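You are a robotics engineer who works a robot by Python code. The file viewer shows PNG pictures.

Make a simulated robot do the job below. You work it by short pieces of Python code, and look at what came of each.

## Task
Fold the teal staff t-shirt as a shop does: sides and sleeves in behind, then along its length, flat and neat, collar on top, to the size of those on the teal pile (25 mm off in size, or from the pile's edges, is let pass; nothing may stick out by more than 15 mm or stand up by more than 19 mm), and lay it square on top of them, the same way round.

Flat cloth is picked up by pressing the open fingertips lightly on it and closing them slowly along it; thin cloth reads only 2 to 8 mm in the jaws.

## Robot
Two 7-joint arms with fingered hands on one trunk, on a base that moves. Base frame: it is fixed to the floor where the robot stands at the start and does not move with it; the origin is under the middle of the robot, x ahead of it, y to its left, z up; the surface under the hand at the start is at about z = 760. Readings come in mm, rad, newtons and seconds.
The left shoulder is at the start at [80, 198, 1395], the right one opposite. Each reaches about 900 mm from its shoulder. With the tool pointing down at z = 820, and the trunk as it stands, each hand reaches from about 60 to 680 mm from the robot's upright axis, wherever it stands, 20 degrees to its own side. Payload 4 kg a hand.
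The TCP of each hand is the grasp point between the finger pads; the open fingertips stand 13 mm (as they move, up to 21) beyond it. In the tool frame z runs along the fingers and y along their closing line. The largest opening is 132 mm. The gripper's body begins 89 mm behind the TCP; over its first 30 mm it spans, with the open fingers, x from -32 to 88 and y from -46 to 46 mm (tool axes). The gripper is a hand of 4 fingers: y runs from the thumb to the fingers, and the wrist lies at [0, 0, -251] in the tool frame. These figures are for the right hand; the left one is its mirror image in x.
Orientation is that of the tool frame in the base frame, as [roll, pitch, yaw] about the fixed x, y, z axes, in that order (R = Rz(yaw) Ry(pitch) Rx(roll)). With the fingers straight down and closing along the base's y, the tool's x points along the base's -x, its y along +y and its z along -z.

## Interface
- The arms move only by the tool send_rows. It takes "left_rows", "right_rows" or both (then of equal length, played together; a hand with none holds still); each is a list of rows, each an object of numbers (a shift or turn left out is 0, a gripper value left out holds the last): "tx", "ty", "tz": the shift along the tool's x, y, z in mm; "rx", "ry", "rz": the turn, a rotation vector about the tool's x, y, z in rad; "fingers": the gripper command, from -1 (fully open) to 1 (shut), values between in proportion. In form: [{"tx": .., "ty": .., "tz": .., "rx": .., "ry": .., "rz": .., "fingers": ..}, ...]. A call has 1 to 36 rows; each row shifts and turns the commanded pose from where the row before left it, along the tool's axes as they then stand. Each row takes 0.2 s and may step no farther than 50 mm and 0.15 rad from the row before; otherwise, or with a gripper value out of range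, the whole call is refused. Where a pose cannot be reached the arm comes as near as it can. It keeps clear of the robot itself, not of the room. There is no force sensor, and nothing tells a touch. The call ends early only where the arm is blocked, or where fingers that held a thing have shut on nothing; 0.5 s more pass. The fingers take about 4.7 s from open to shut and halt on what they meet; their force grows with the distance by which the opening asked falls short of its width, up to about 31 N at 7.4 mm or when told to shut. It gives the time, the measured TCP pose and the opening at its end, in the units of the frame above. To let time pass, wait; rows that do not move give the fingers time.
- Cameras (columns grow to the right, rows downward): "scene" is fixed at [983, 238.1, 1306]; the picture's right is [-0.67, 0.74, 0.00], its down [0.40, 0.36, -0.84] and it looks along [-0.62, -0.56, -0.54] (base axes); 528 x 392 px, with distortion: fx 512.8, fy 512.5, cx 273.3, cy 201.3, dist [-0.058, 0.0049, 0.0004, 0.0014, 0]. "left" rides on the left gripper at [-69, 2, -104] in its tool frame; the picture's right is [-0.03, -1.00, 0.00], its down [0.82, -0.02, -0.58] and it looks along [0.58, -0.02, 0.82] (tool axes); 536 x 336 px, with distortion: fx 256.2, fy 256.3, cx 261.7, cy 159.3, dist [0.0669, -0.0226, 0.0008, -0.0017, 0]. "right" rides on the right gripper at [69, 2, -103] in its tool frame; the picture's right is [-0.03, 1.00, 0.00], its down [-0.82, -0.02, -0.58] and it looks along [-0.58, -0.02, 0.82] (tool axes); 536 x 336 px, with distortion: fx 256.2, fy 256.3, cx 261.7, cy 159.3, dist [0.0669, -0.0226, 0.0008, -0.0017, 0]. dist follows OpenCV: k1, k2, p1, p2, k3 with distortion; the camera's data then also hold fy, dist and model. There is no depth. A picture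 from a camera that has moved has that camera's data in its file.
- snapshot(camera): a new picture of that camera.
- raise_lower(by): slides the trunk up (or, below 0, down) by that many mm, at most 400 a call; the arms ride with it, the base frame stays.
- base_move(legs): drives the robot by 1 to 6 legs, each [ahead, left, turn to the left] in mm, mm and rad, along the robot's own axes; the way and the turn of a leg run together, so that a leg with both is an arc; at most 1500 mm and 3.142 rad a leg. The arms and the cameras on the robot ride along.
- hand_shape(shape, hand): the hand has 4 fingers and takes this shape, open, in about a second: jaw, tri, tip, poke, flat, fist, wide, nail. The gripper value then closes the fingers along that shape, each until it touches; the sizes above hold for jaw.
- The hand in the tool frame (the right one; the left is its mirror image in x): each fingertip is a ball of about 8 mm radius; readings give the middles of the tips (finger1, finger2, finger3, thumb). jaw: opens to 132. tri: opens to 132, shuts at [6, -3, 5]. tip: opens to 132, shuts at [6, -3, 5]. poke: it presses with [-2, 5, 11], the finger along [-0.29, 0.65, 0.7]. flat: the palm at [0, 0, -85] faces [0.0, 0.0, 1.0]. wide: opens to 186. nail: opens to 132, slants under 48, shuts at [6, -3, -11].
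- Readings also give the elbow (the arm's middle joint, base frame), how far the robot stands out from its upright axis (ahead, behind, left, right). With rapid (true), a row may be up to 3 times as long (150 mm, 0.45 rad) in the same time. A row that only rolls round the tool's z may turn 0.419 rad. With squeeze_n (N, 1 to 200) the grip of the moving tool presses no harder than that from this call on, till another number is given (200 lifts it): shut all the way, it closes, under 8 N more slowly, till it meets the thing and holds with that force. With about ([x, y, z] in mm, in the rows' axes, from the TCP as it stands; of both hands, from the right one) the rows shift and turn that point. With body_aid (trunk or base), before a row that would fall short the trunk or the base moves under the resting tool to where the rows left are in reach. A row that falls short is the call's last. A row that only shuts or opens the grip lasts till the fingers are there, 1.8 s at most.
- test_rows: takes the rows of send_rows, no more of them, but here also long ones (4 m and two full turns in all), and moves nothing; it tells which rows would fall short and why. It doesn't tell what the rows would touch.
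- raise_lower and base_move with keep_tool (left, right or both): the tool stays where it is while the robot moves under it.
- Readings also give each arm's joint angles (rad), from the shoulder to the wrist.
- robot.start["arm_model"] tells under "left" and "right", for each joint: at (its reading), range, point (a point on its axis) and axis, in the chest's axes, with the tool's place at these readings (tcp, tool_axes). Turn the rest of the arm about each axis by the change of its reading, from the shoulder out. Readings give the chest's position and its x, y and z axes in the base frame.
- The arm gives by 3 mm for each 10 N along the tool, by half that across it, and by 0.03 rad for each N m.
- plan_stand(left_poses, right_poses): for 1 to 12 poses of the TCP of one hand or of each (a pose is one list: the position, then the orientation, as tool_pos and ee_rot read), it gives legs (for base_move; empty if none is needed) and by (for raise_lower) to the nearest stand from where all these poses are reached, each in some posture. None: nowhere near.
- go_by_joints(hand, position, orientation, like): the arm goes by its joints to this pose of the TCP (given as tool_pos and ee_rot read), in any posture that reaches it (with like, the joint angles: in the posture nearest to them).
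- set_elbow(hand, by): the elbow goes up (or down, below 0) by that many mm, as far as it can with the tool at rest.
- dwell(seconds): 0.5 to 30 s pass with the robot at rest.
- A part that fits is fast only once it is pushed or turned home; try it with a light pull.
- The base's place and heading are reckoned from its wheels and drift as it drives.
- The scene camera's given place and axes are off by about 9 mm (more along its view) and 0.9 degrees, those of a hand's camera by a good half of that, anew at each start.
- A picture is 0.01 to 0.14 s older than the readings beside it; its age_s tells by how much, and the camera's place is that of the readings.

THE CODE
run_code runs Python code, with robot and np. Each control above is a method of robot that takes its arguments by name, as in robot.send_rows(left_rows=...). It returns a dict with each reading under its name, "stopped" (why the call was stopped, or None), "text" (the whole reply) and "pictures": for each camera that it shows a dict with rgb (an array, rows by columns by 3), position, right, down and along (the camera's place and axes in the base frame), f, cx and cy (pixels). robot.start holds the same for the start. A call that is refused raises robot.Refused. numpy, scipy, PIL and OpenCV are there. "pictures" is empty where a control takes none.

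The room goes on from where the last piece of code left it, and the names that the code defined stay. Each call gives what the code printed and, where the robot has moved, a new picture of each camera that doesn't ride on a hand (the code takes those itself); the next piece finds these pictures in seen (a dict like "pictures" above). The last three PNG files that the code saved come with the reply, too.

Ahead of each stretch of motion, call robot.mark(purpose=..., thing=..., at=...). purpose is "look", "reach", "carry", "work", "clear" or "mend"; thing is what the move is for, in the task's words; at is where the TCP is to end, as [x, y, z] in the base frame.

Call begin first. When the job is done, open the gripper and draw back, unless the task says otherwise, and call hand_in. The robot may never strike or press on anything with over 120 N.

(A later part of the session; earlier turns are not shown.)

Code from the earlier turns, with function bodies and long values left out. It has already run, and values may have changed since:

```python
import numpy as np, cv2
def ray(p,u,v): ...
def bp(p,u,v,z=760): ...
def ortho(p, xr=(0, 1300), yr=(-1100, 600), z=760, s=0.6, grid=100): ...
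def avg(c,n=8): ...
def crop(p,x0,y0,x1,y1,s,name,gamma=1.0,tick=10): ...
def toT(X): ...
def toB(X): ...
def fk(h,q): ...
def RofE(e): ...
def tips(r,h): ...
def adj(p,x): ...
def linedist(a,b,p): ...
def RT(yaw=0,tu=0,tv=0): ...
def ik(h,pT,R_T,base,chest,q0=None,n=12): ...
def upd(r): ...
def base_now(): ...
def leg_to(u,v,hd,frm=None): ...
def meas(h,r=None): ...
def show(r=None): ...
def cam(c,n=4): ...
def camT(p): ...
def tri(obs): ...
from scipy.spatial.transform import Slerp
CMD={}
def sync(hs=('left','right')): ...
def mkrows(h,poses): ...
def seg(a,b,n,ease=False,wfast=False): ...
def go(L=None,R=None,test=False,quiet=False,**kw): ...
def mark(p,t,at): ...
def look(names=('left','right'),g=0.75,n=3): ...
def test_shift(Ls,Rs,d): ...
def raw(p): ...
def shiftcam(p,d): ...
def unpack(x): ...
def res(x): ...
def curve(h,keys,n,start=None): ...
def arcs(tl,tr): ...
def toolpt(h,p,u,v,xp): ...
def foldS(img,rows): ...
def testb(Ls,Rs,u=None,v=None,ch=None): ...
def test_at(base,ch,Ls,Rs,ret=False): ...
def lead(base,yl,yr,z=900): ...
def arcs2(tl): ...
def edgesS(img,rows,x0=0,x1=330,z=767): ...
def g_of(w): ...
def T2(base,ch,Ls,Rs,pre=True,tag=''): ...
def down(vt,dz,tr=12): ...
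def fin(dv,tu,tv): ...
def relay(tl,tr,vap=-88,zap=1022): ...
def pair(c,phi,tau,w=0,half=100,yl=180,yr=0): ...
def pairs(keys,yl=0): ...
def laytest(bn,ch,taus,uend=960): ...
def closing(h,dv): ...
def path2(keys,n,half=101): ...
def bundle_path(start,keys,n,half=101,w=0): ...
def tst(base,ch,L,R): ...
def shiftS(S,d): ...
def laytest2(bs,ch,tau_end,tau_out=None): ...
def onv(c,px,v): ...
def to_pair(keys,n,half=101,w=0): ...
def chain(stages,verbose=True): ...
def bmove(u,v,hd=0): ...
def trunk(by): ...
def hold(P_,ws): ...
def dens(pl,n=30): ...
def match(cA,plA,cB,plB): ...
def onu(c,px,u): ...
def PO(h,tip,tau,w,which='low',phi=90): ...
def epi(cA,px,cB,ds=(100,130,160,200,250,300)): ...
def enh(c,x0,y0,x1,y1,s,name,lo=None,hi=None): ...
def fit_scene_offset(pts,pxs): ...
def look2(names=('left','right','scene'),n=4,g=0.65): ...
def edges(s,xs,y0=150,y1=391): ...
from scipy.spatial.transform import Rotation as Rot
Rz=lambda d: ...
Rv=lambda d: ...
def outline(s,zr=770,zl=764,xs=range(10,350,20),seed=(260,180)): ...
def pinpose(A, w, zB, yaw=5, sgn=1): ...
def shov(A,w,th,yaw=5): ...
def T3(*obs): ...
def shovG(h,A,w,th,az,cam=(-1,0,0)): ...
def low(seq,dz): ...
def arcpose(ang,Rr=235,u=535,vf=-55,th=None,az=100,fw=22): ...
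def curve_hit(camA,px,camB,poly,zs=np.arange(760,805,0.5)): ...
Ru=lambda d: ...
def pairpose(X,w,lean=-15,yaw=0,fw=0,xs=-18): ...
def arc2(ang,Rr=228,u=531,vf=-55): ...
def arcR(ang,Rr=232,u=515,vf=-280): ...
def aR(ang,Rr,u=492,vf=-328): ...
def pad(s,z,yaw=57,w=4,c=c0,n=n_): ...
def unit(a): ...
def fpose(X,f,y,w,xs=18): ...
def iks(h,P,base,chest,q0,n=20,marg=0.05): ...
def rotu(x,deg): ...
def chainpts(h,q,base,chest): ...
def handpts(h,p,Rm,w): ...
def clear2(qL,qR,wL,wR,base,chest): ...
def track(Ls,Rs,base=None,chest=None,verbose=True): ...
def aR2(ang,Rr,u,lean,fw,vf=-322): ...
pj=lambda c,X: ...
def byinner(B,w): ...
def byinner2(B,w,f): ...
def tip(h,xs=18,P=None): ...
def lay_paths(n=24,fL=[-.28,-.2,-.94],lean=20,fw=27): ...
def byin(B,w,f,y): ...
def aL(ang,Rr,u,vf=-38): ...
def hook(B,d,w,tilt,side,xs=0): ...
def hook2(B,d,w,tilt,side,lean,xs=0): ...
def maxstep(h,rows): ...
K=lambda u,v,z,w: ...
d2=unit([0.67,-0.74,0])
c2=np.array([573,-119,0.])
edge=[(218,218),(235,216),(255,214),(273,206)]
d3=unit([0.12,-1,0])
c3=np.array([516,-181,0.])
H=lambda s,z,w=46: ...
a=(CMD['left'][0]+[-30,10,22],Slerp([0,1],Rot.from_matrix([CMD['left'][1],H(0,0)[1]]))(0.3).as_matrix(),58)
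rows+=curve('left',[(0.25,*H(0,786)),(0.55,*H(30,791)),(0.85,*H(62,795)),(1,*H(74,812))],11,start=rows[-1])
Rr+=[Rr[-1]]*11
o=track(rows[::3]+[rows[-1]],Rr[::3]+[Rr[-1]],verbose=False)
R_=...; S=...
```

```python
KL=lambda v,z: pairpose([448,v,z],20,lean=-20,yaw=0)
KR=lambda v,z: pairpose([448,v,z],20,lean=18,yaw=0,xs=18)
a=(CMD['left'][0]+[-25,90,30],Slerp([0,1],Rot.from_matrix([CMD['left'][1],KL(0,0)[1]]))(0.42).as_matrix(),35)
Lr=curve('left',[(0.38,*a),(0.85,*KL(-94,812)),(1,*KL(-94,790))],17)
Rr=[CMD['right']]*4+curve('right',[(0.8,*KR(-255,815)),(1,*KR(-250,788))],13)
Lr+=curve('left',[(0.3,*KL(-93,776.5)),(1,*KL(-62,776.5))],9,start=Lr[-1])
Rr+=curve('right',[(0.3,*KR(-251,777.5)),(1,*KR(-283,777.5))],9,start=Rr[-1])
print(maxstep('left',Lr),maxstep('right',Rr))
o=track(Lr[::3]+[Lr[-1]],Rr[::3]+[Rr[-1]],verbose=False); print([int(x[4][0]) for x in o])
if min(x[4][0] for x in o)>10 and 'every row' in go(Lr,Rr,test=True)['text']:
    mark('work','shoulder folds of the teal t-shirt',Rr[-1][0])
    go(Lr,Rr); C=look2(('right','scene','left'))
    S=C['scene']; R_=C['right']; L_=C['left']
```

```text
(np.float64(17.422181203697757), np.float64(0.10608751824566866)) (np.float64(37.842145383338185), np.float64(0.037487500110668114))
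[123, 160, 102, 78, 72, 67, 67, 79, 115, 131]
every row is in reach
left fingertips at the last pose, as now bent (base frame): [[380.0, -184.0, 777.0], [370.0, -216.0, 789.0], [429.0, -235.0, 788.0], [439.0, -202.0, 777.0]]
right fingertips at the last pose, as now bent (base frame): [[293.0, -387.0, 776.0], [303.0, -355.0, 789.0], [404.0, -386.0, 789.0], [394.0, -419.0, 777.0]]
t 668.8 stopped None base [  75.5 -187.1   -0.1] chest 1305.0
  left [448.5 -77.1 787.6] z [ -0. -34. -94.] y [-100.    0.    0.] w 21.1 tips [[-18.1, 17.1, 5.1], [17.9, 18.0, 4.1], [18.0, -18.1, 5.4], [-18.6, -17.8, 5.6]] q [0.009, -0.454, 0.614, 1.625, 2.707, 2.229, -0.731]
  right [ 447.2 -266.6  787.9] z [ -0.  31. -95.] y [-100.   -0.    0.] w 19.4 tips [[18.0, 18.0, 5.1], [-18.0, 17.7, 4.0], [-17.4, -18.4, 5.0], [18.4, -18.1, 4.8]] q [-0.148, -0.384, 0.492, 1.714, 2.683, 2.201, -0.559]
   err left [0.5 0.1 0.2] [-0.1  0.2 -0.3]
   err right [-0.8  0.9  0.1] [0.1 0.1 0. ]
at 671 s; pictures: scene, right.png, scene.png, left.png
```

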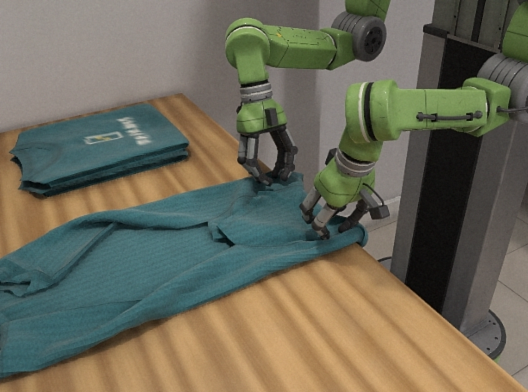

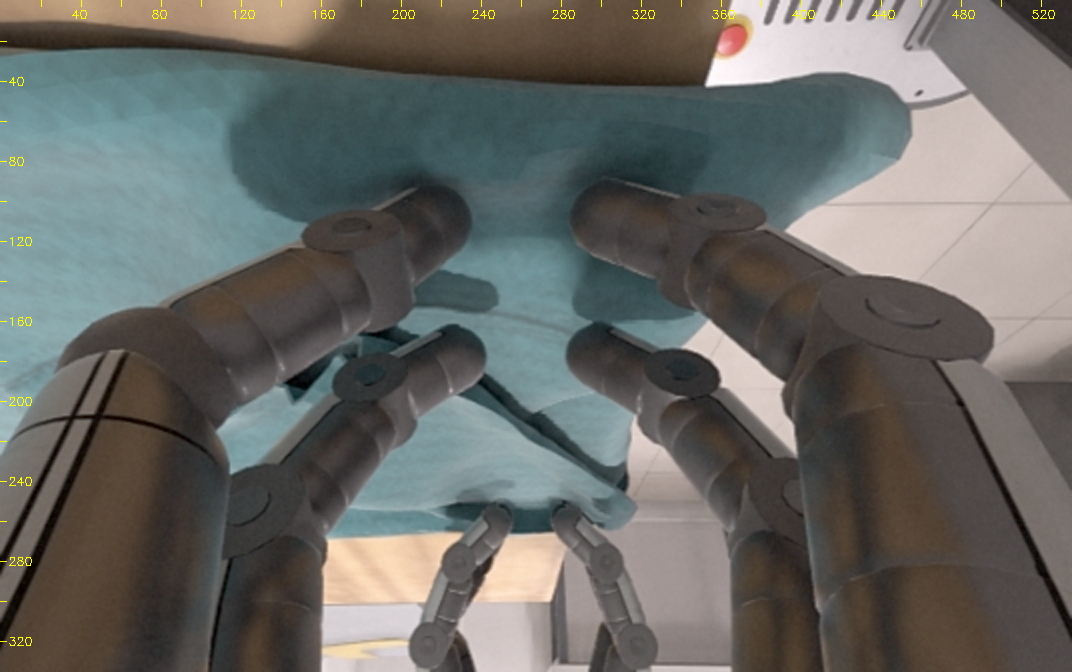

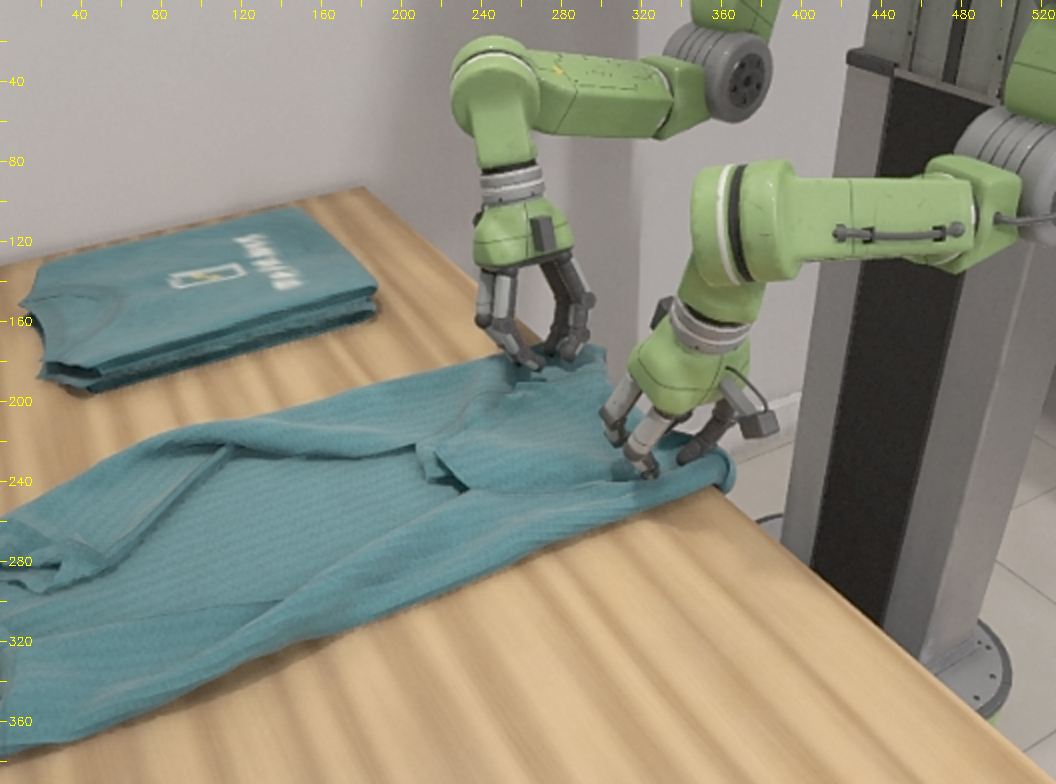

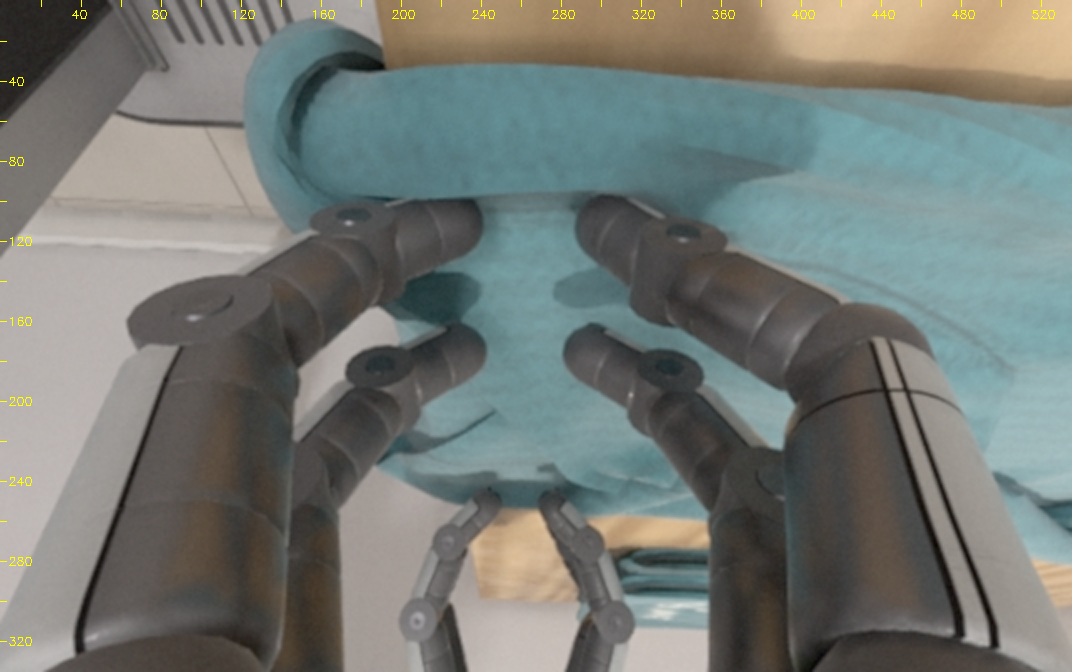

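```python
print('R',[bp(R_,*p,770) for p in [(20,24),(100,26),(200,36),(280,41),(350,43),(420,36)]])
print('L',[bp(L_,*p,770) for p in [(190,34),(260,31),(340,35),(440,44),(530,53)]])
print('R shoulder',bp(R_,352,156,772),'seam',bp(R_,255,155,770))
```

```text
R [array([ 528.8, -313.3,  770. ]), array([ 502.5, -312.6,  770. ]), array([ 468.9, -308.9,  770. ]), array([ 440. , -306.5,  770. ]), array([ 414. , -304.9,  770. ]), array([ 389.6, -306.4,  770. ])]
L [array([420.4, -30.8, 770. ]), array([445.6, -29. , 770. ]), array([474.4, -30. , 770. ]), array([511.5, -33.2, 770. ]), array([546.2, -36.5, 770. ])]
R shoulder [ 396.1 -237.8  772. ] seam [ 452.2 -237.8  770. ]
at 671 s; pictures: none, as the robot has not moved
```

```python
Lr=curve('left',[(0.3,*KL(-60,815)),(1,*pairpose([590,-40,930],70,lean=-8,yaw=-20,fw=15))],10)
Rr=curve('right',[(0.3,*KR(-285,815)),(1,*pairpose([590,-330,930],70,lean=8,yaw=-20,fw=15,xs=18))],10)
print(maxstep('left',Lr),maxstep('right',Rr))
if 'every row' in go(Lr,Rr,test=True)['text']:
    mark('reach','hem corners of the teal t-shirt',Rr[-1][0]+[255,0,0])
    go(Lr,Rr,quiet=True); bmove(330,-183,0); C=look2(('right','scene','left'))
    S=C['scene']; R_=C['right']; L_=C['left']
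```

```text
(np.float64(36.13340661800047), np.float64(0.0717141444266498)) (np.float64(39.970626486396675), np.float64(0.06447945536210359))
every row is in reach
left fingertips at the last pose, as now bent (base frame): [[538.0, -203.0, 926.0], [515.0, -231.0, 928.0], [543.0, -253.0, 936.0], [565.0, -225.0, 935.0]]
right fingertips at the last pose, as now bent (base frame): [[451.0, -479.0, 926.0], [471.0, -450.0, 934.0], [498.0, -472.0, 943.0], [478.0, -501.0, 935.0]]
t 676.1 stopped None base [ 338.3 -186.2   -0.3] chest 1305.0
  left [850.7 -56.1 935.1] z [ 21. -13. -97.] y [-91.  35. -24.] w 69.4 tips [[-17.9, 42.3, 5.3], [17.7, 42.2, 4.8], [18.4, -42.1, 4.6], [-18.4, -42.9, 5.2]] q [-0.08, -0.251, 0.995, 1.414, 2.283, 2.498, -1.211]
  right [ 859.7 -313.2  937.3] z [ 30.  13. -94.] y [-91.  35. -24.] w 70.0 tips [[18.1, 42.9, 5.1], [-17.0, 43.2, 5.5], [-18.0, -43.0, 5.7], [18.9, -43.0, 5.5]] q [-0.117, -0.154, 0.74, 1.642, 2.3, 2.442, -0.445]
at 676 s; pictures: scene, right.png, scene.png, left.png
```

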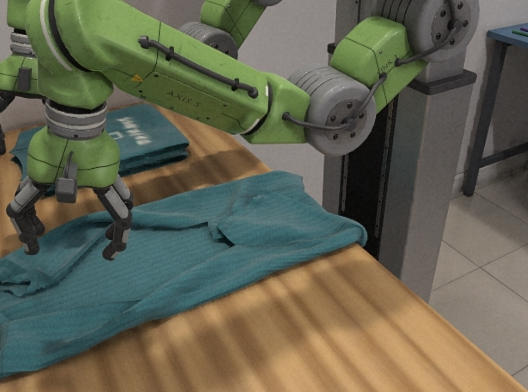

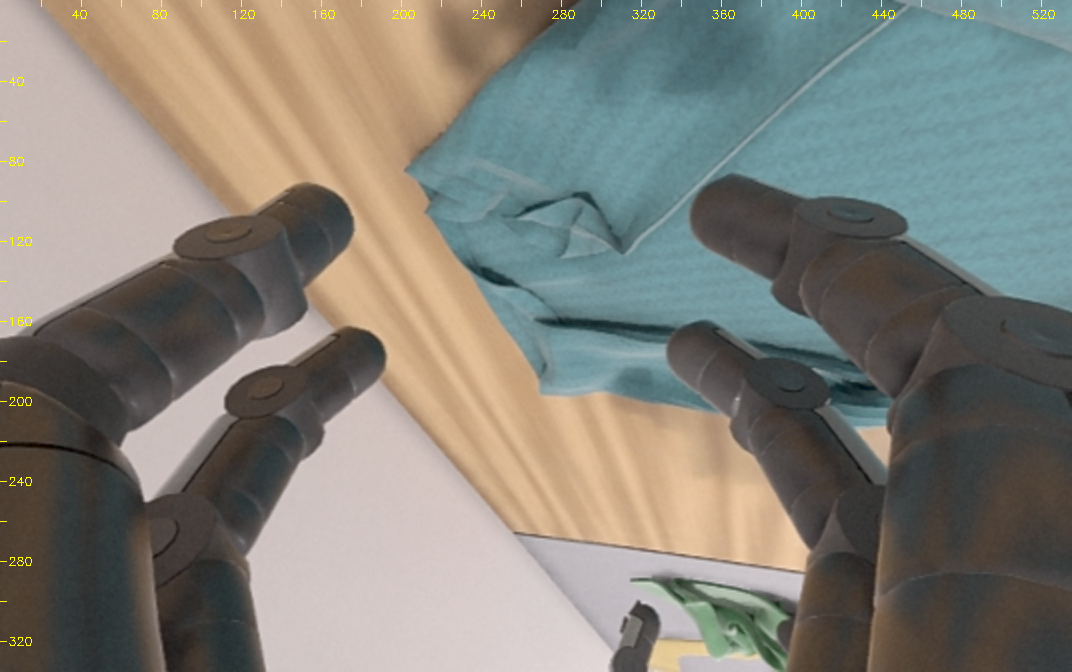

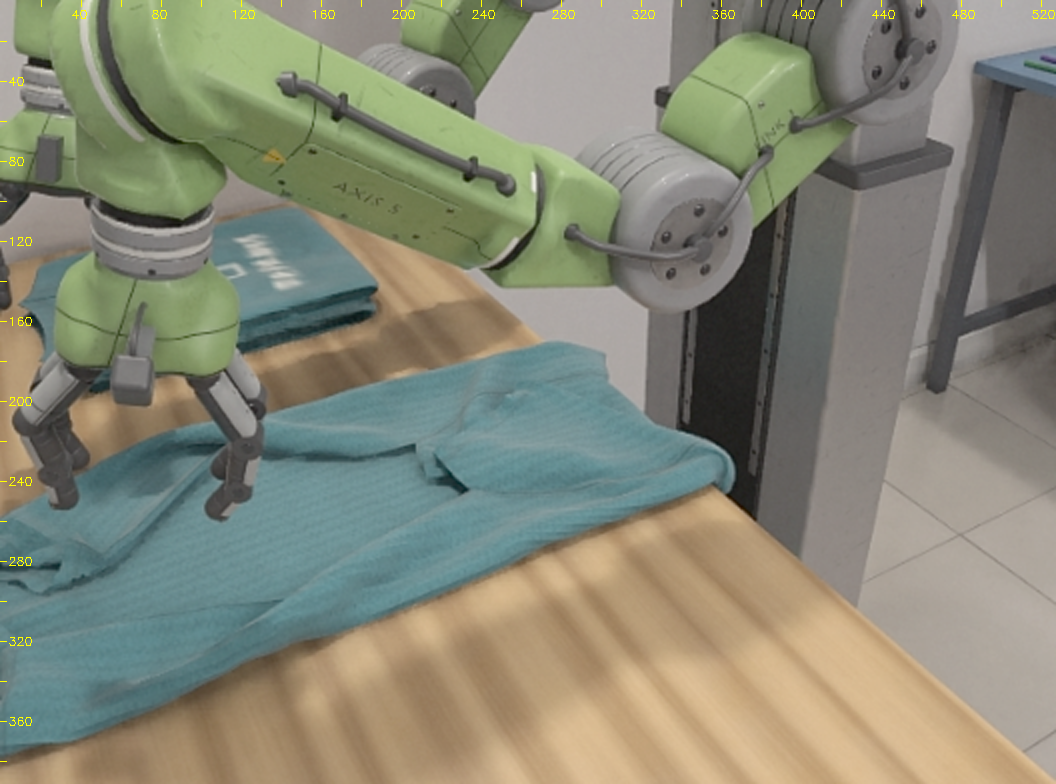

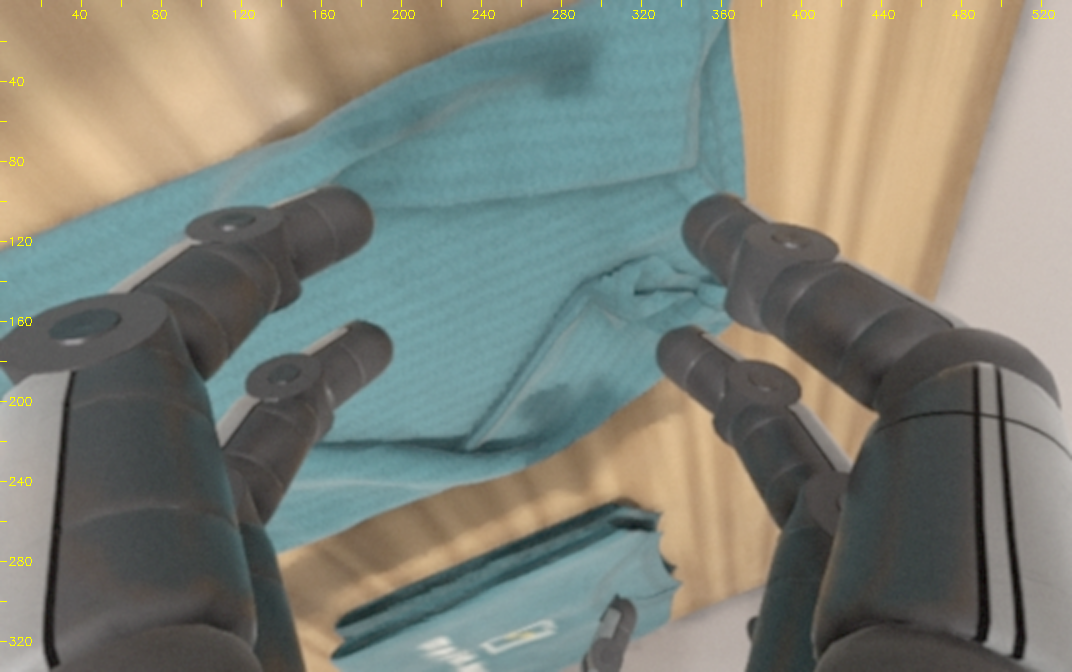

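```python
enh(R_,190,55,360,215,6,'b.png'); enh(L_,220,0,400,240,4,'c.png'); enh(S,0,230,150,392,6,'a.png')
```

```text
at 676 s; pictures: b.png, c.png, a.png
```

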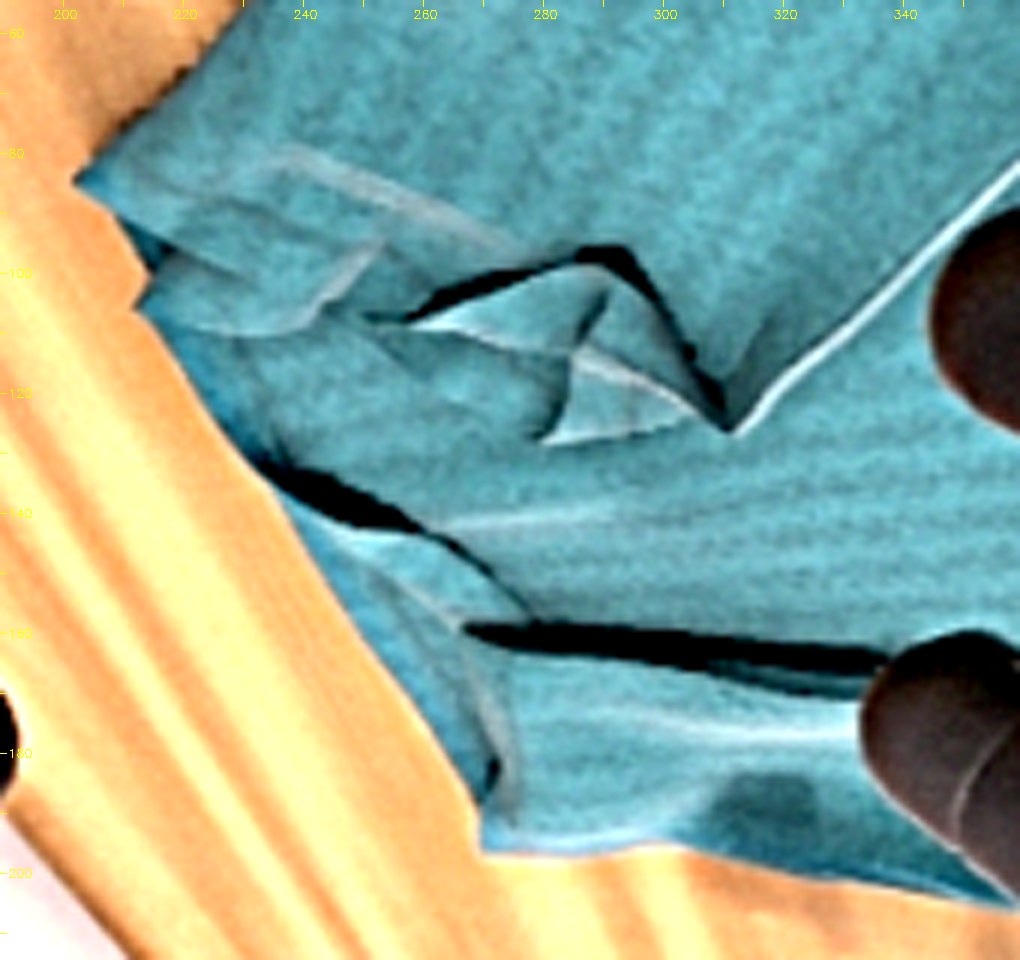

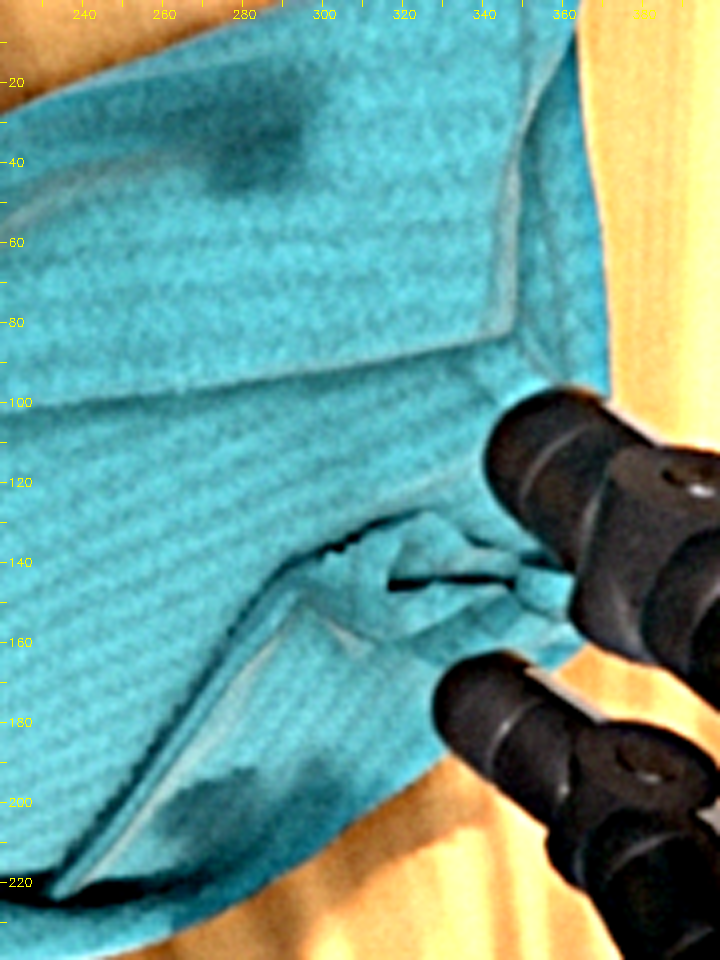

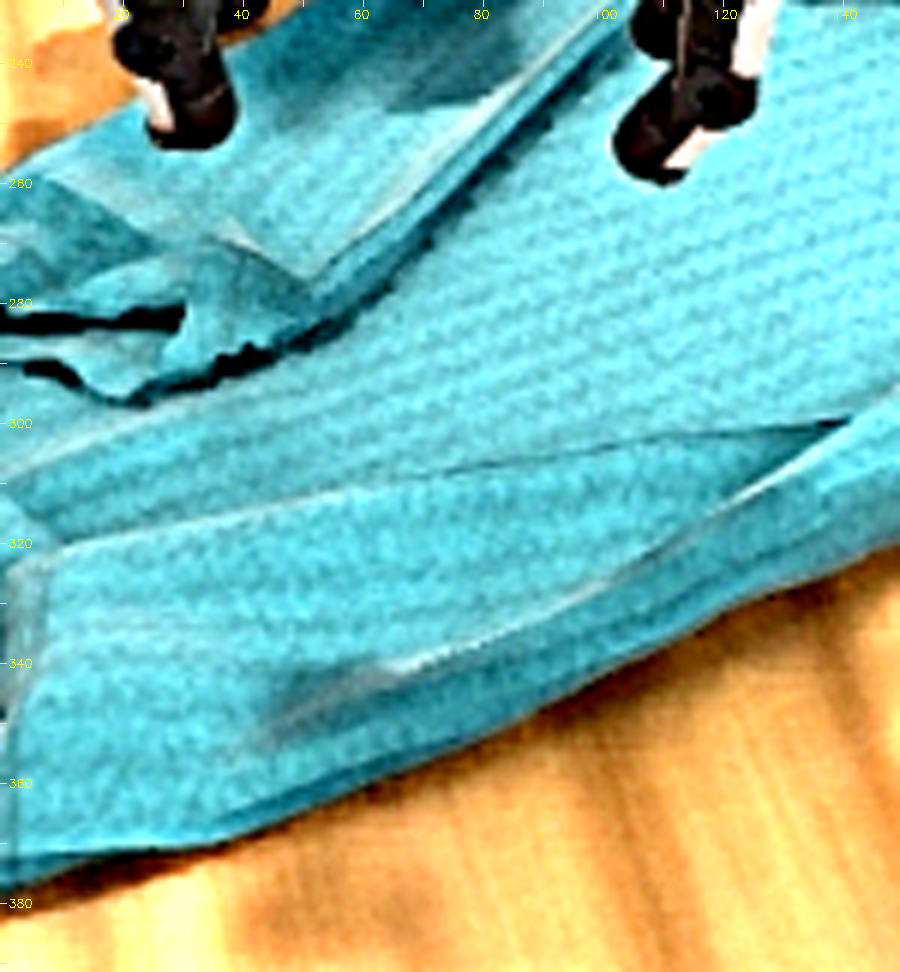

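```python
CMD['left']=(CMD['left'][0],CMD['left'][1],70.); CMD['right']=(CMD['right'][0],CMD['right'][1],70.)
Lr=seg(CMD['left'],pairpose([975,-55,865],110,lean=-5,yaw=0,fw=24),9,ease=True)
Rr=seg(CMD['right'],pairpose([950,-270,865],110,lean=5,yaw=0,fw=20,xs=18),9,ease=True)
o=track(Lr[::4],Rr[::4],verbose=False); print([int(x[4][0]) for x in o])
if min(x[4][0] for x in o)>10 and 'every row' in go(Lr,Rr,test=True)['text']:
    go(Lr,Rr); C0=C; C=look2(('right','scene','left'))
    S=C['scene']; R_=C['right']; L_=C['left']; enh(R_,100,0,440,240,3,'b.png'); enh(L_,100,0,440,240,3,'c.png')
```

```text
[177, 133, 94]
every row is in reach
left fingertips at the last pose, as now bent (base frame): [[875.0, -330.0, 849.0], [863.0, -364.0, 852.0], [938.0, -388.0, 887.0], [950.0, -354.0, 884.0]]
right fingertips at the last pose, as now bent (base frame): [[786.0, -528.0, 852.0], [796.0, -494.0, 854.0], [873.0, -518.0, 884.0], [863.0, -552.0, 882.0]]
t 679.1 stopped None base [ 338.7 -186.2   -0.3] chest 1305.0
  left [971.4 -72.4 872.4] z [ 41.  -9. -91.] y [-91.  -0. -41.] w 110.2 tips [[-17.4, 63.5, 5.5], [17.7, 63.0, 6.4], [17.7, -63.6, 5.7], [-17.8, -63.2, 5.4]] q [-0.127, 0.124, 0.522, 1.293, 2.604, 1.819, -0.45]
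  right [ 946.3 -253.3  872.9] z [ 34.   9. -94.] y [-94.   0. -34.] w 109.5 tips [[18.0, 64.1, 4.5], [-17.7, 63.0, 5.4], [-17.5, -63.2, 4.8], [18.3, -63.1, 6.2]] q [-0.251, 0.175, 0.457, 1.335, 2.503, 1.96, -0.41]
   err left [-1.   0.1  1.4] [-0.1 -0.3 -0. ]
   err right [-1.4 -0.8  1.7] [-0.   0.1 -0. ]
at 679 s; pictures: scene, left.png, b.png, c.png
```

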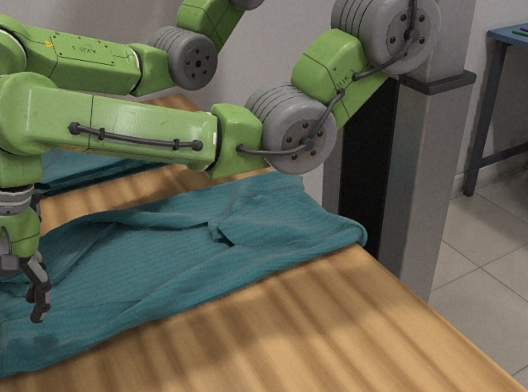

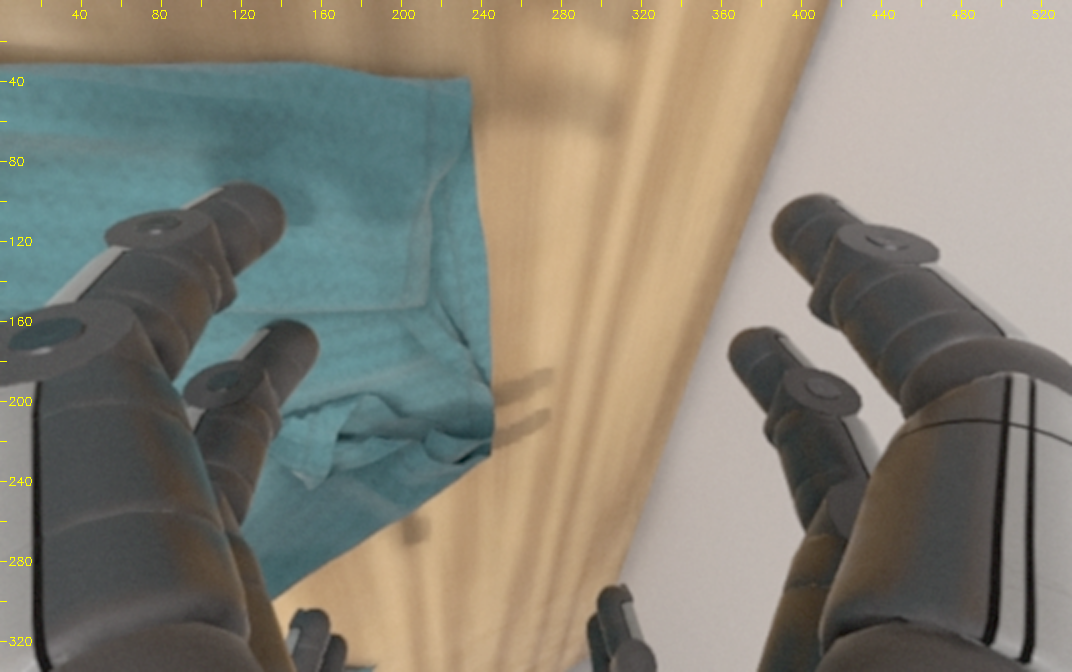

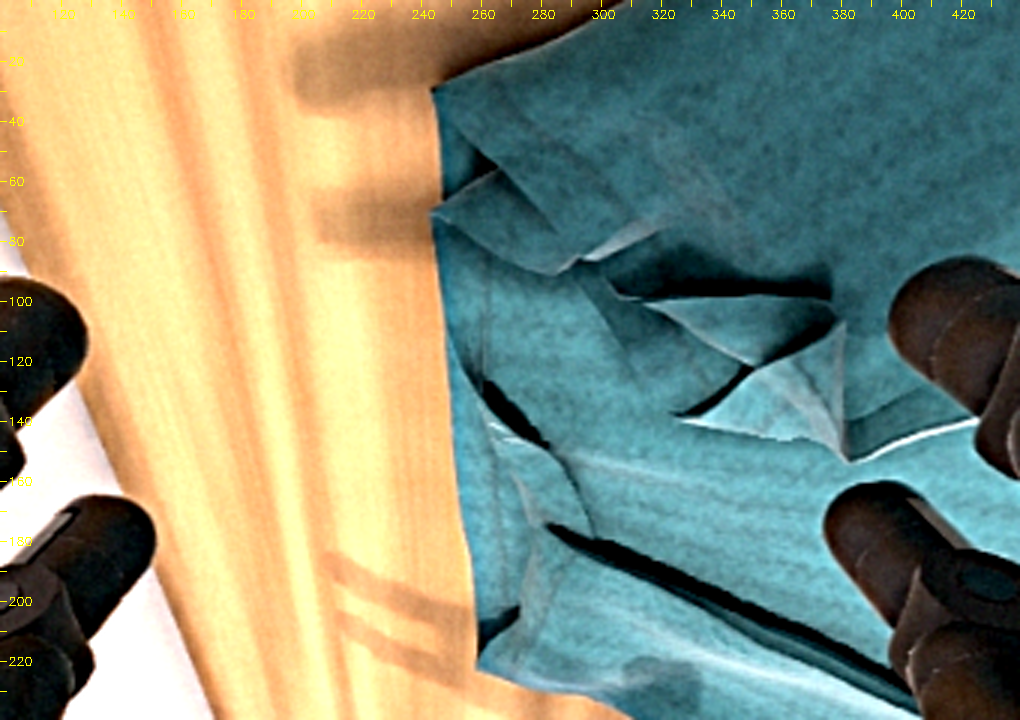

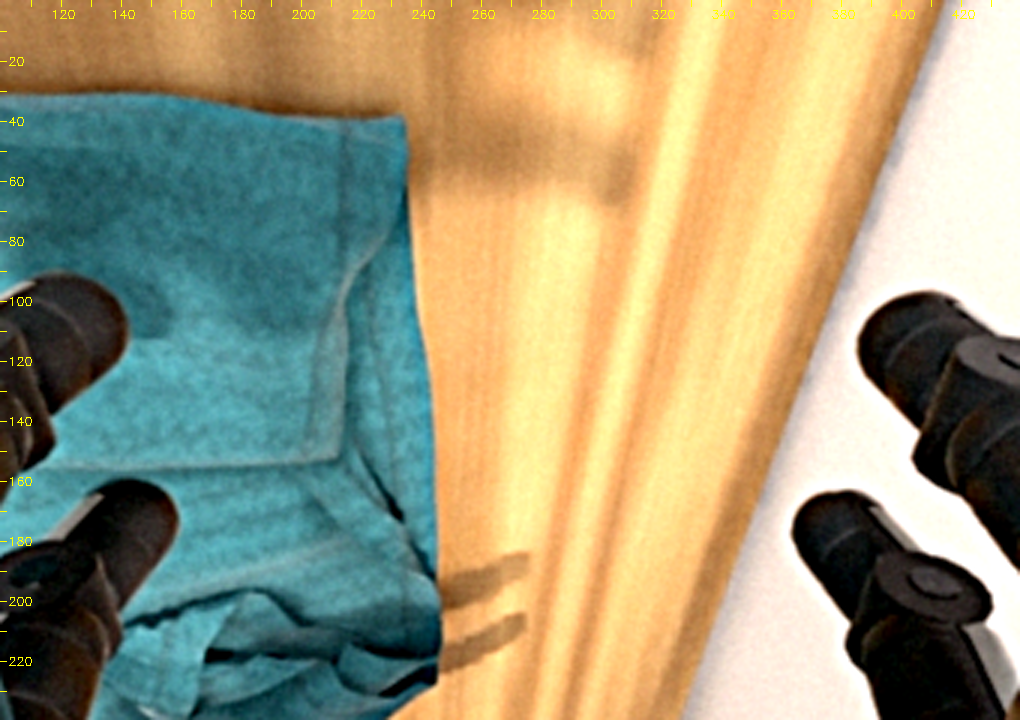

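```python
R0_=C0['right']; L0_=C0['left']
feat={'R fold end':[(R_,(243,29)),(R0_,(202,85))],
'hem notch':[(R_,(243,72)),(R0_,(212,105))],
'tip A':[(R_,(325,138)),(R0_,(280,128)),(L_,(184,197))],
'seam end':[(R_,(382,153)),(R0_,(311,127)),(L0_,(291,141))],
'peak':[(R_,(381,106)),(R0_,(291,99)),(L_,(155,243))],
'mid':[(R_,(349,122)),(R0_,(285,113)),(L_,(167,218))],
'tip B':[(R_,(305,98)),(R0_,(258,108)),(L_,(203,218))],
'L flap corner':[(R_,(282,174)),(R0_,(266,159)),(L_,(212,154)),(L0_,(348,83))],
'L fold end':[(R_,(258,223)),(R0_,(270,196)),(L_,(234,38))],
'lip':[(R_,(263,141)),(R0_,(245,142))]}
for k,v in feat.items(): print(k,tri(v))
print('hem edge',[bp(R_,*p,763) for p in [(246,60),(248,110),(252,160),(257,200)]],[bp(L_,*p,763) for p in [(237,80),(243,130),(246,190)]])
print('L fold',[bp(L_,*p,768) for p in [(5,31),(80,31),(150,31),(190,37)]])
print('L seam',[bp(L_,*p,775) for p in [(110,156),(160,155)]],[bp(L0_,*p,772) for p in [(185,104),(250,98)]])
print('R fold',[bp(R_,*p,768) for p in [(280,15),(306,0)]],[bp(L0_,*p,772) for p in [(150,272),(220,244),(262,232),(310,202)]])
print('R seam',[bp(R0_,*p,772) for p in [(350,90),(400,47),(452,3)]])
```

```text
R fold end (array([ 993.5, -277.3,  779.8]), [0.1, 0.1])
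hem notch (array([ 996.7, -247.8,  778.9]), [1.2, 1.2])
tip A (array([ 929. , -192.9,  771. ]), [2.5, 1.3, 3.6])
seam end (array([ 884. , -190.2,  774.5]), [3.8, 3.4, 1.5])
peak (array([ 894.7, -236.6,  781.7]), [2.4, 2.5, 0.8])
mid (array([ 911.7, -214.6,  773.1]), [1.5, 1.4, 0.5])
tip B (array([ 945.3, -229.8,  774.2]), [1.3, 2.4, 1.2])
L flap corner (array([ 964.9, -143.4,  776.3]), [2.4, 0.8, 0.7, 2.1])
L fold end (array([992.6, -49.7, 775.9]), [1.7, 2.7, 1.5])
lip (array([ 981. , -183.6,  779.4]), [0.0, 0.0])
hem edge [array([1000.2, -250. ,  763. ]), array([1001.5, -203.7,  763. ]), array([1000.7, -141.6,  763. ]), array([997.3, -75.9, 763. ])] [array([996.3, -84.9, 763. ]), array([1000.1, -135.4,  763. ]), array([1001.5, -220.8,  763. ])]
L fold [array([869.7, -38.3, 768. ]), array([902.2, -40.5, 768. ]), array([938.8, -42.8, 768. ]), array([962.7, -48.1, 768. ])]
L seam [array([ 889.7, -123.7,  775. ]), array([ 922.8, -133.2,  775. ])] [array([792.8, -87.4, 772. ]), array([ 857.4, -111.2,  772. ])]
R fold [array([ 970.4, -284.6,  768. ]), array([ 953.3, -293.6,  768. ])] [array([ 595.7, -324. ,  772. ]), array([ 716.9, -331.5,  772. ]), array([ 787.4, -347.8,  772. ]), array([ 881.4, -324.4,  772. ])]
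R seam [array([ 837.4, -228.8,  772. ]), array([ 792.3, -261.2,  772. ]), array([ 758.6, -284.9,  772. ])]
at 679 s; pictures: none, as the robot has not moved
```

```python
S0=C0['scene']
seamL=[(291,142),(279,158),(262,184),(246,207),(233,224)]
for p in [(390,150),(405,144),(422,140)]: print(curve_hit(R_,p,L0_,seamL,np.arange(762,795,.5)))
for p in [(320,117),(345,94),(380,63)]: print(curve_hit(R0_,p,L0_,seamL,np.arange(762,795,.5)))
enh(L0_,220,110,370,240,7,'c.png'); enh(R_,300,70,470,180,6,'b.png')
```

```text
(array([ 875.7, -195.8,  775. ]), np.float64(0.4))
(array([ 867.3, -202.9,  774. ]), np.float64(0.8))
(array([ 858.7, -210.4,  776.5]), np.float64(3.2))
(array([ 874.8, -199.5,  770.5]), np.float64(1.6))
(array([ 842.7, -225.8,  773. ]), np.float64(0.4))
(array([ 808.4, -253.5,  777. ]), np.float64(2.4))
at 679 s; pictures: c.png, b.png
```

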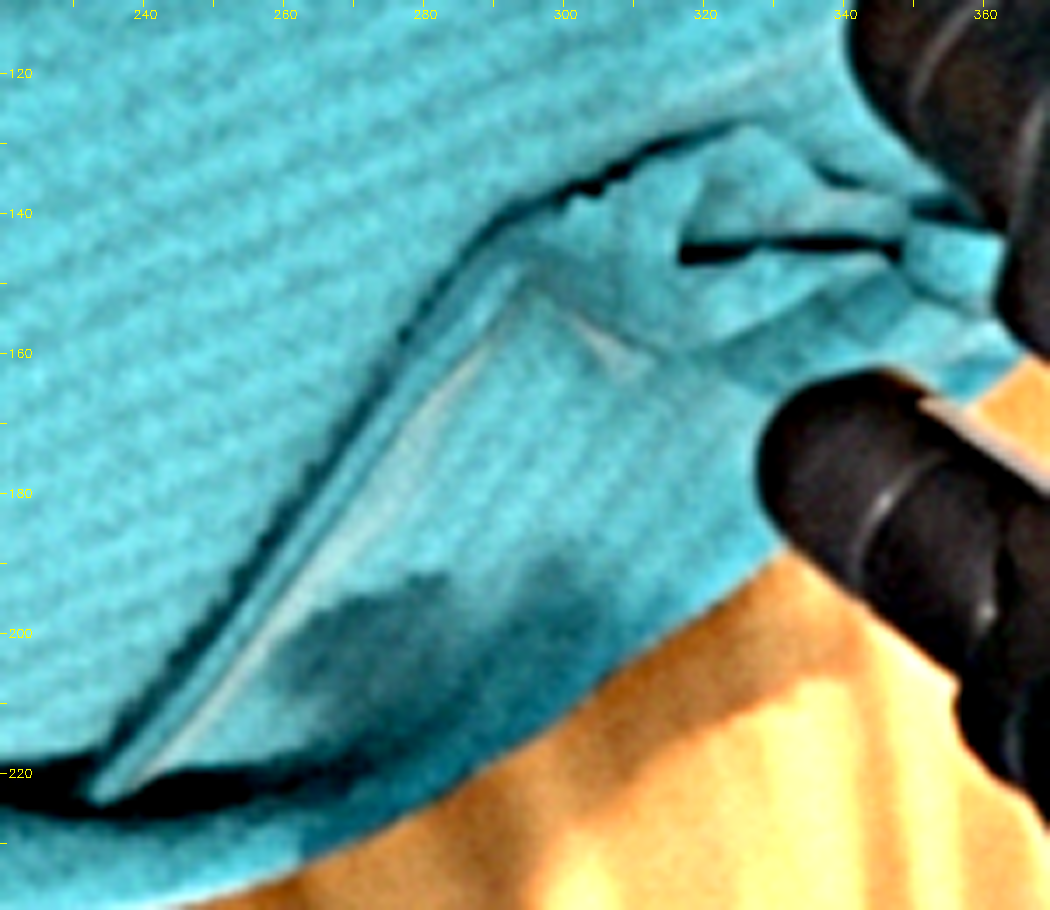

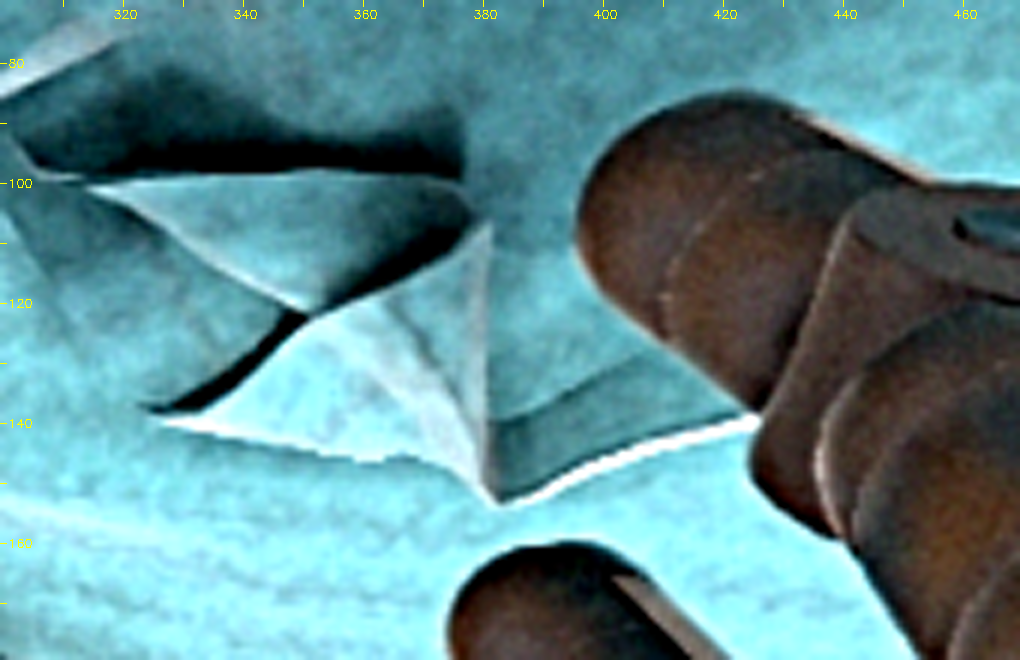

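```python
def vpose(X,w,lean=0,fw=0,yaw=0,xs=0,flip=False):
    "closing along v; lean>0: fingers point to +v"
    Rm=Rv(-fw)@Rz(yaw)@Ru(lean)@np.column_stack([[-1,0,0],[0,1,0],[0,0,-1.]])
    if flip: Rm=Rm@np.diag([-1,-1,1.])
    return (np.array(X,float)-Rm@np.array([xs,0,5.]),Rm,w)
Pb=vpose([896,-197,803],36,lean=-5)
Rr=curve('right',[(0.75,*vpose([898,-200,835],44,lean=-5,fw=3)),(1,*Pb)],16)
Lr=seg(CMD['left'],pairpose([965,-15,875],90,lean=-12,yaw=0,fw=22),16,ease=True)
print(maxstep('right',Rr))
o=track(Lr[::3],Rr[::3],verbose=False); print([int(x[4][0]) for x in o])
if min(x[4][0] for x in o)>10 and 'every row' in go(Lr,Rr,test=True)['text']:
    mark('reach','right hem corner of the teal t-shirt',Pb[0])
    go(Lr,Rr); C1=C; C=look2(('right','scene','left'))
    S=C['scene']; R_=C['right']; L_=C['left']; enh(R_,100,0,440,240,3,'b.png'); enh(L_,100,80,440,300,3,'c.png')
```

```text
(np.float64(9.731610974168225), np.float64(0.13333985828770256))
[86, 71, 61, 59, 63, 66]
every row is in reach
left fingertips at the last pose, as now bent (base frame): [[860.0, -284.0, 852.0], [846.0, -316.0, 859.0], [958.0, -351.0, 907.0], [971.0, -318.0, 901.0]]
right fingertips at the last pose, as now bent (base frame): [[797.0, -388.0, 799.0], [831.0, -400.0, 800.0], [793.0, -520.0, 811.0], [759.0, -509.0, 809.0]]
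t 683.3 stopped None base [ 338.7 -186.2   -0.3] chest 1305.0
  left [959.8 -31.2 885.2] z [ 37. -21. -91.] y [-93.  -0. -38.] w 90.4 tips [[-18.3, 52.9, 5.7], [17.6, 53.6, 4.7], [17.5, -53.1, 4.1], [-18.0, -53.5, 4.5]] q [0.03, 0.098, 0.565, 1.312, 2.73, 1.937, -0.644]
  right [ 894.3 -197.3  809.6] z [   0.   -9. -100.] y [  0. 100.  -9.] w 35.0 tips [[18.0, 25.4, 5.3], [-16.9, 26.1, 5.3], [-18.4, -25.8, 5.3], [18.0, -26.1, 6.6]] q [-0.426, 0.471, 0.206, 1.056, 2.276, 2.204, 1.196]
   err left [-2.   0.4  2.2] [-0.  -0.2  0.2]
   err right [-1.7 -0.7  1.6] [-0.2 -0.1 -0.1]
at 683 s; pictures: scene, left.png, b.png, c.png
```

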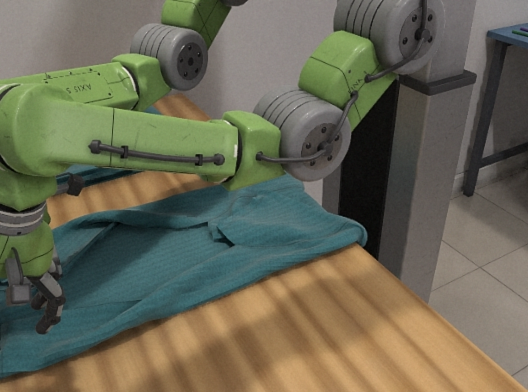

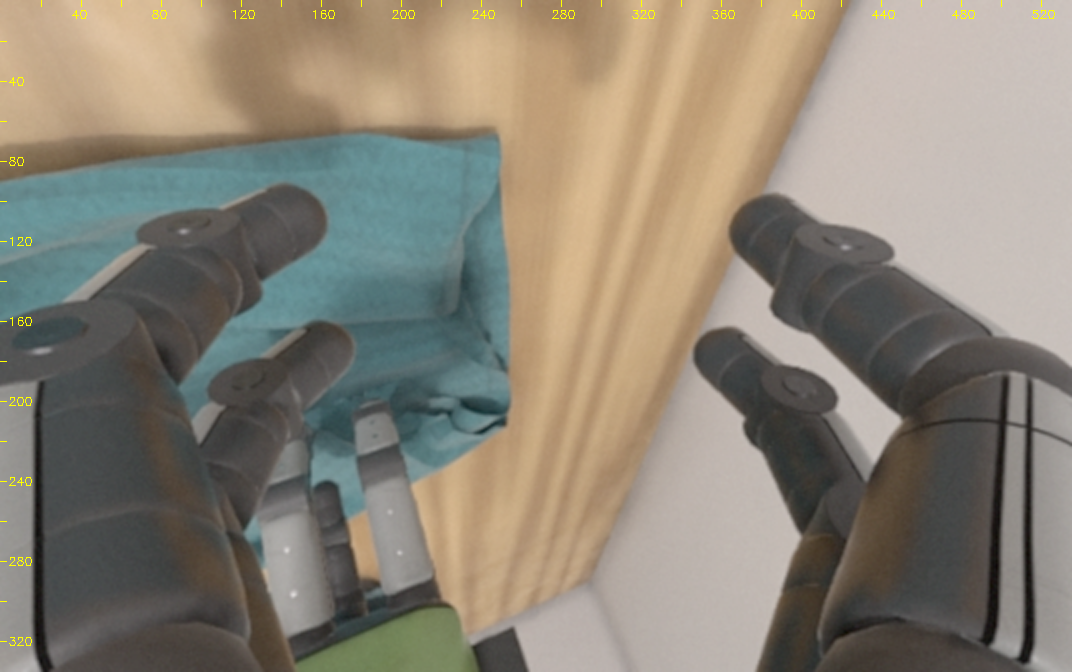

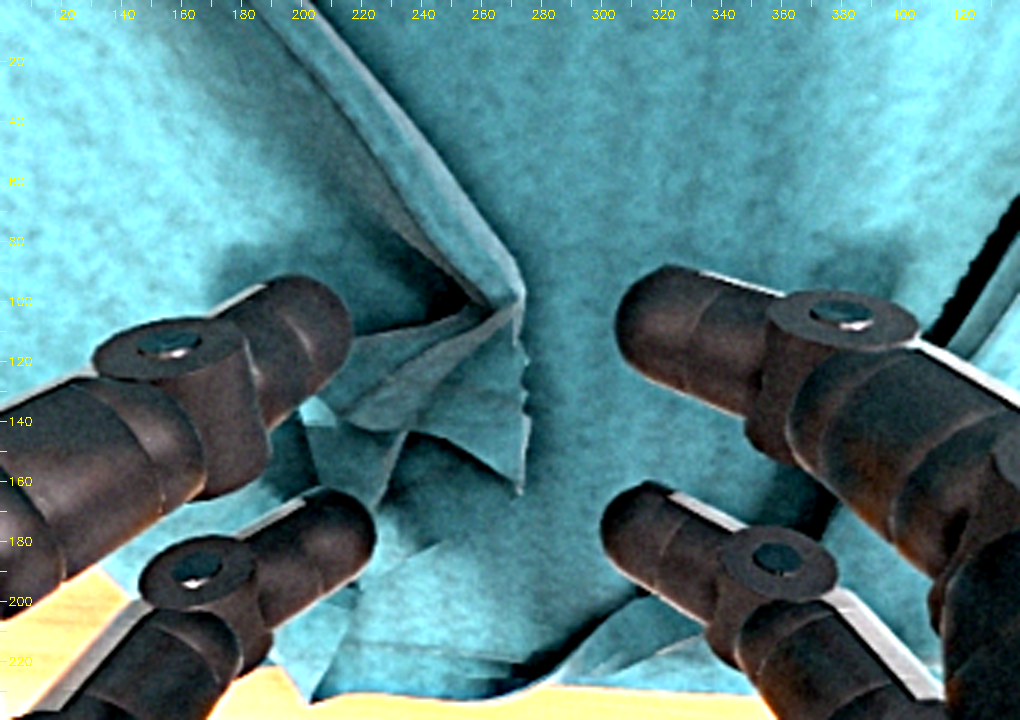

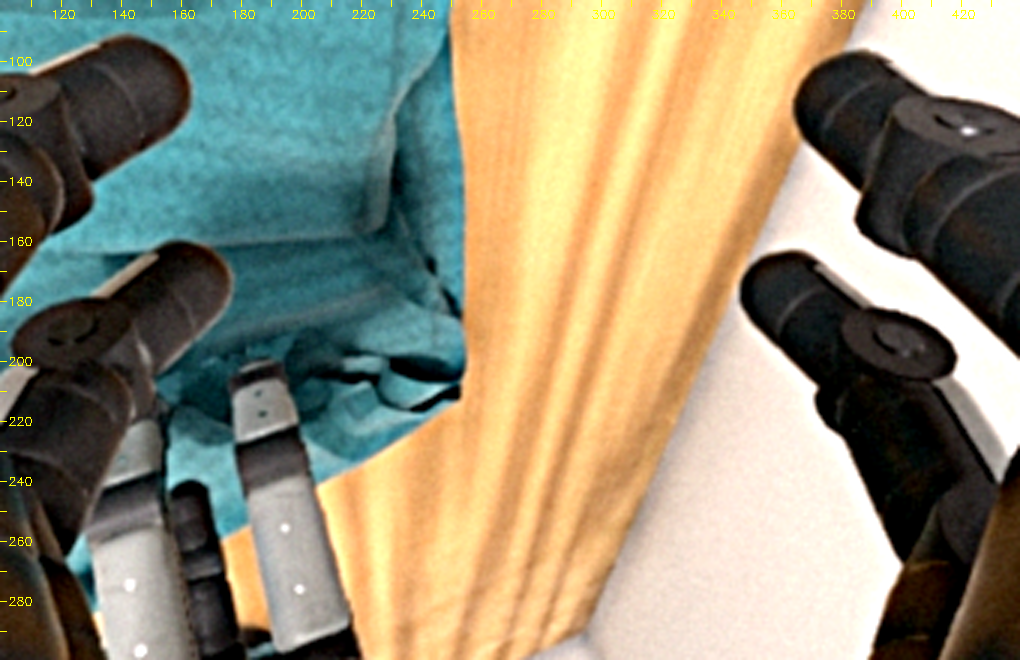

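```python
print(tri([(R_,(273,100)),(C1['right'],(382,153)),(C0['left'],(291,143))]),tri([(R_,(272,163)),(C1['right'],(325,138))]))
Pc=vpose([895,-196,775.5],36,lean=-5)
Pd=vpose([895,-200,773],0,lean=-2)
rows=seg(CMD['right'],Pc,3,ease=True)+seg(Pc,Pd,7)+[Pd]*2
if 'every row' in go(None,rows,test=True)['text']:
    go(None,rows); C=look2(('right','left'))
    R_=C['right']; L_=C['left']
```

```text
(array([ 883.1, -192.4,  776.3]), [2.6, 2.5, 1.9]) (array([ 927.3, -195.1,  775.2]), [1.5, 1.5])
every row is in reach
right fingertips at the last pose, as now bent (base frame): [[784.0, -427.0, 774.0], [818.0, -438.0, 774.0], [803.0, -487.0, 776.0], [768.0, -477.0, 775.0]]
t 686.1 stopped None base [ 338.7 -186.2   -0.3] chest 1305.0
  left [959.6 -31.3 885. ] z [ 37. -21. -91.] y [-93.  -0. -38.] w 90.4 tips [[-18.3, 52.9, 5.7], [17.6, 53.6, 4.7], [17.5, -53.1, 4.1], [-18.0, -53.5, 4.5]] q [0.03, 0.098, 0.564, 1.312, 2.728, 1.939, -0.644]
  right [ 893.5 -199.9  779.8] z [   0.   -4. -100.] y [  0. 100.  -4.] w 10.9 tips [[17.9, 4.6, 1.2], [-17.6, 4.8, 0.5], [-18.2, -3.5, 1.6], [18.4, -8.3, 1.8]] q [-0.398, 0.471, 0.147, 1.047, 2.407, 2.066, 1.262]
   err left [-2.2  0.3  2. ] [-0.  -0.   0.1]
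   err right [-1.5 -0.1  1.8] [-0.2 -0.1 -0.1]
at 687 s; pictures: scene, right.png, left.png
```

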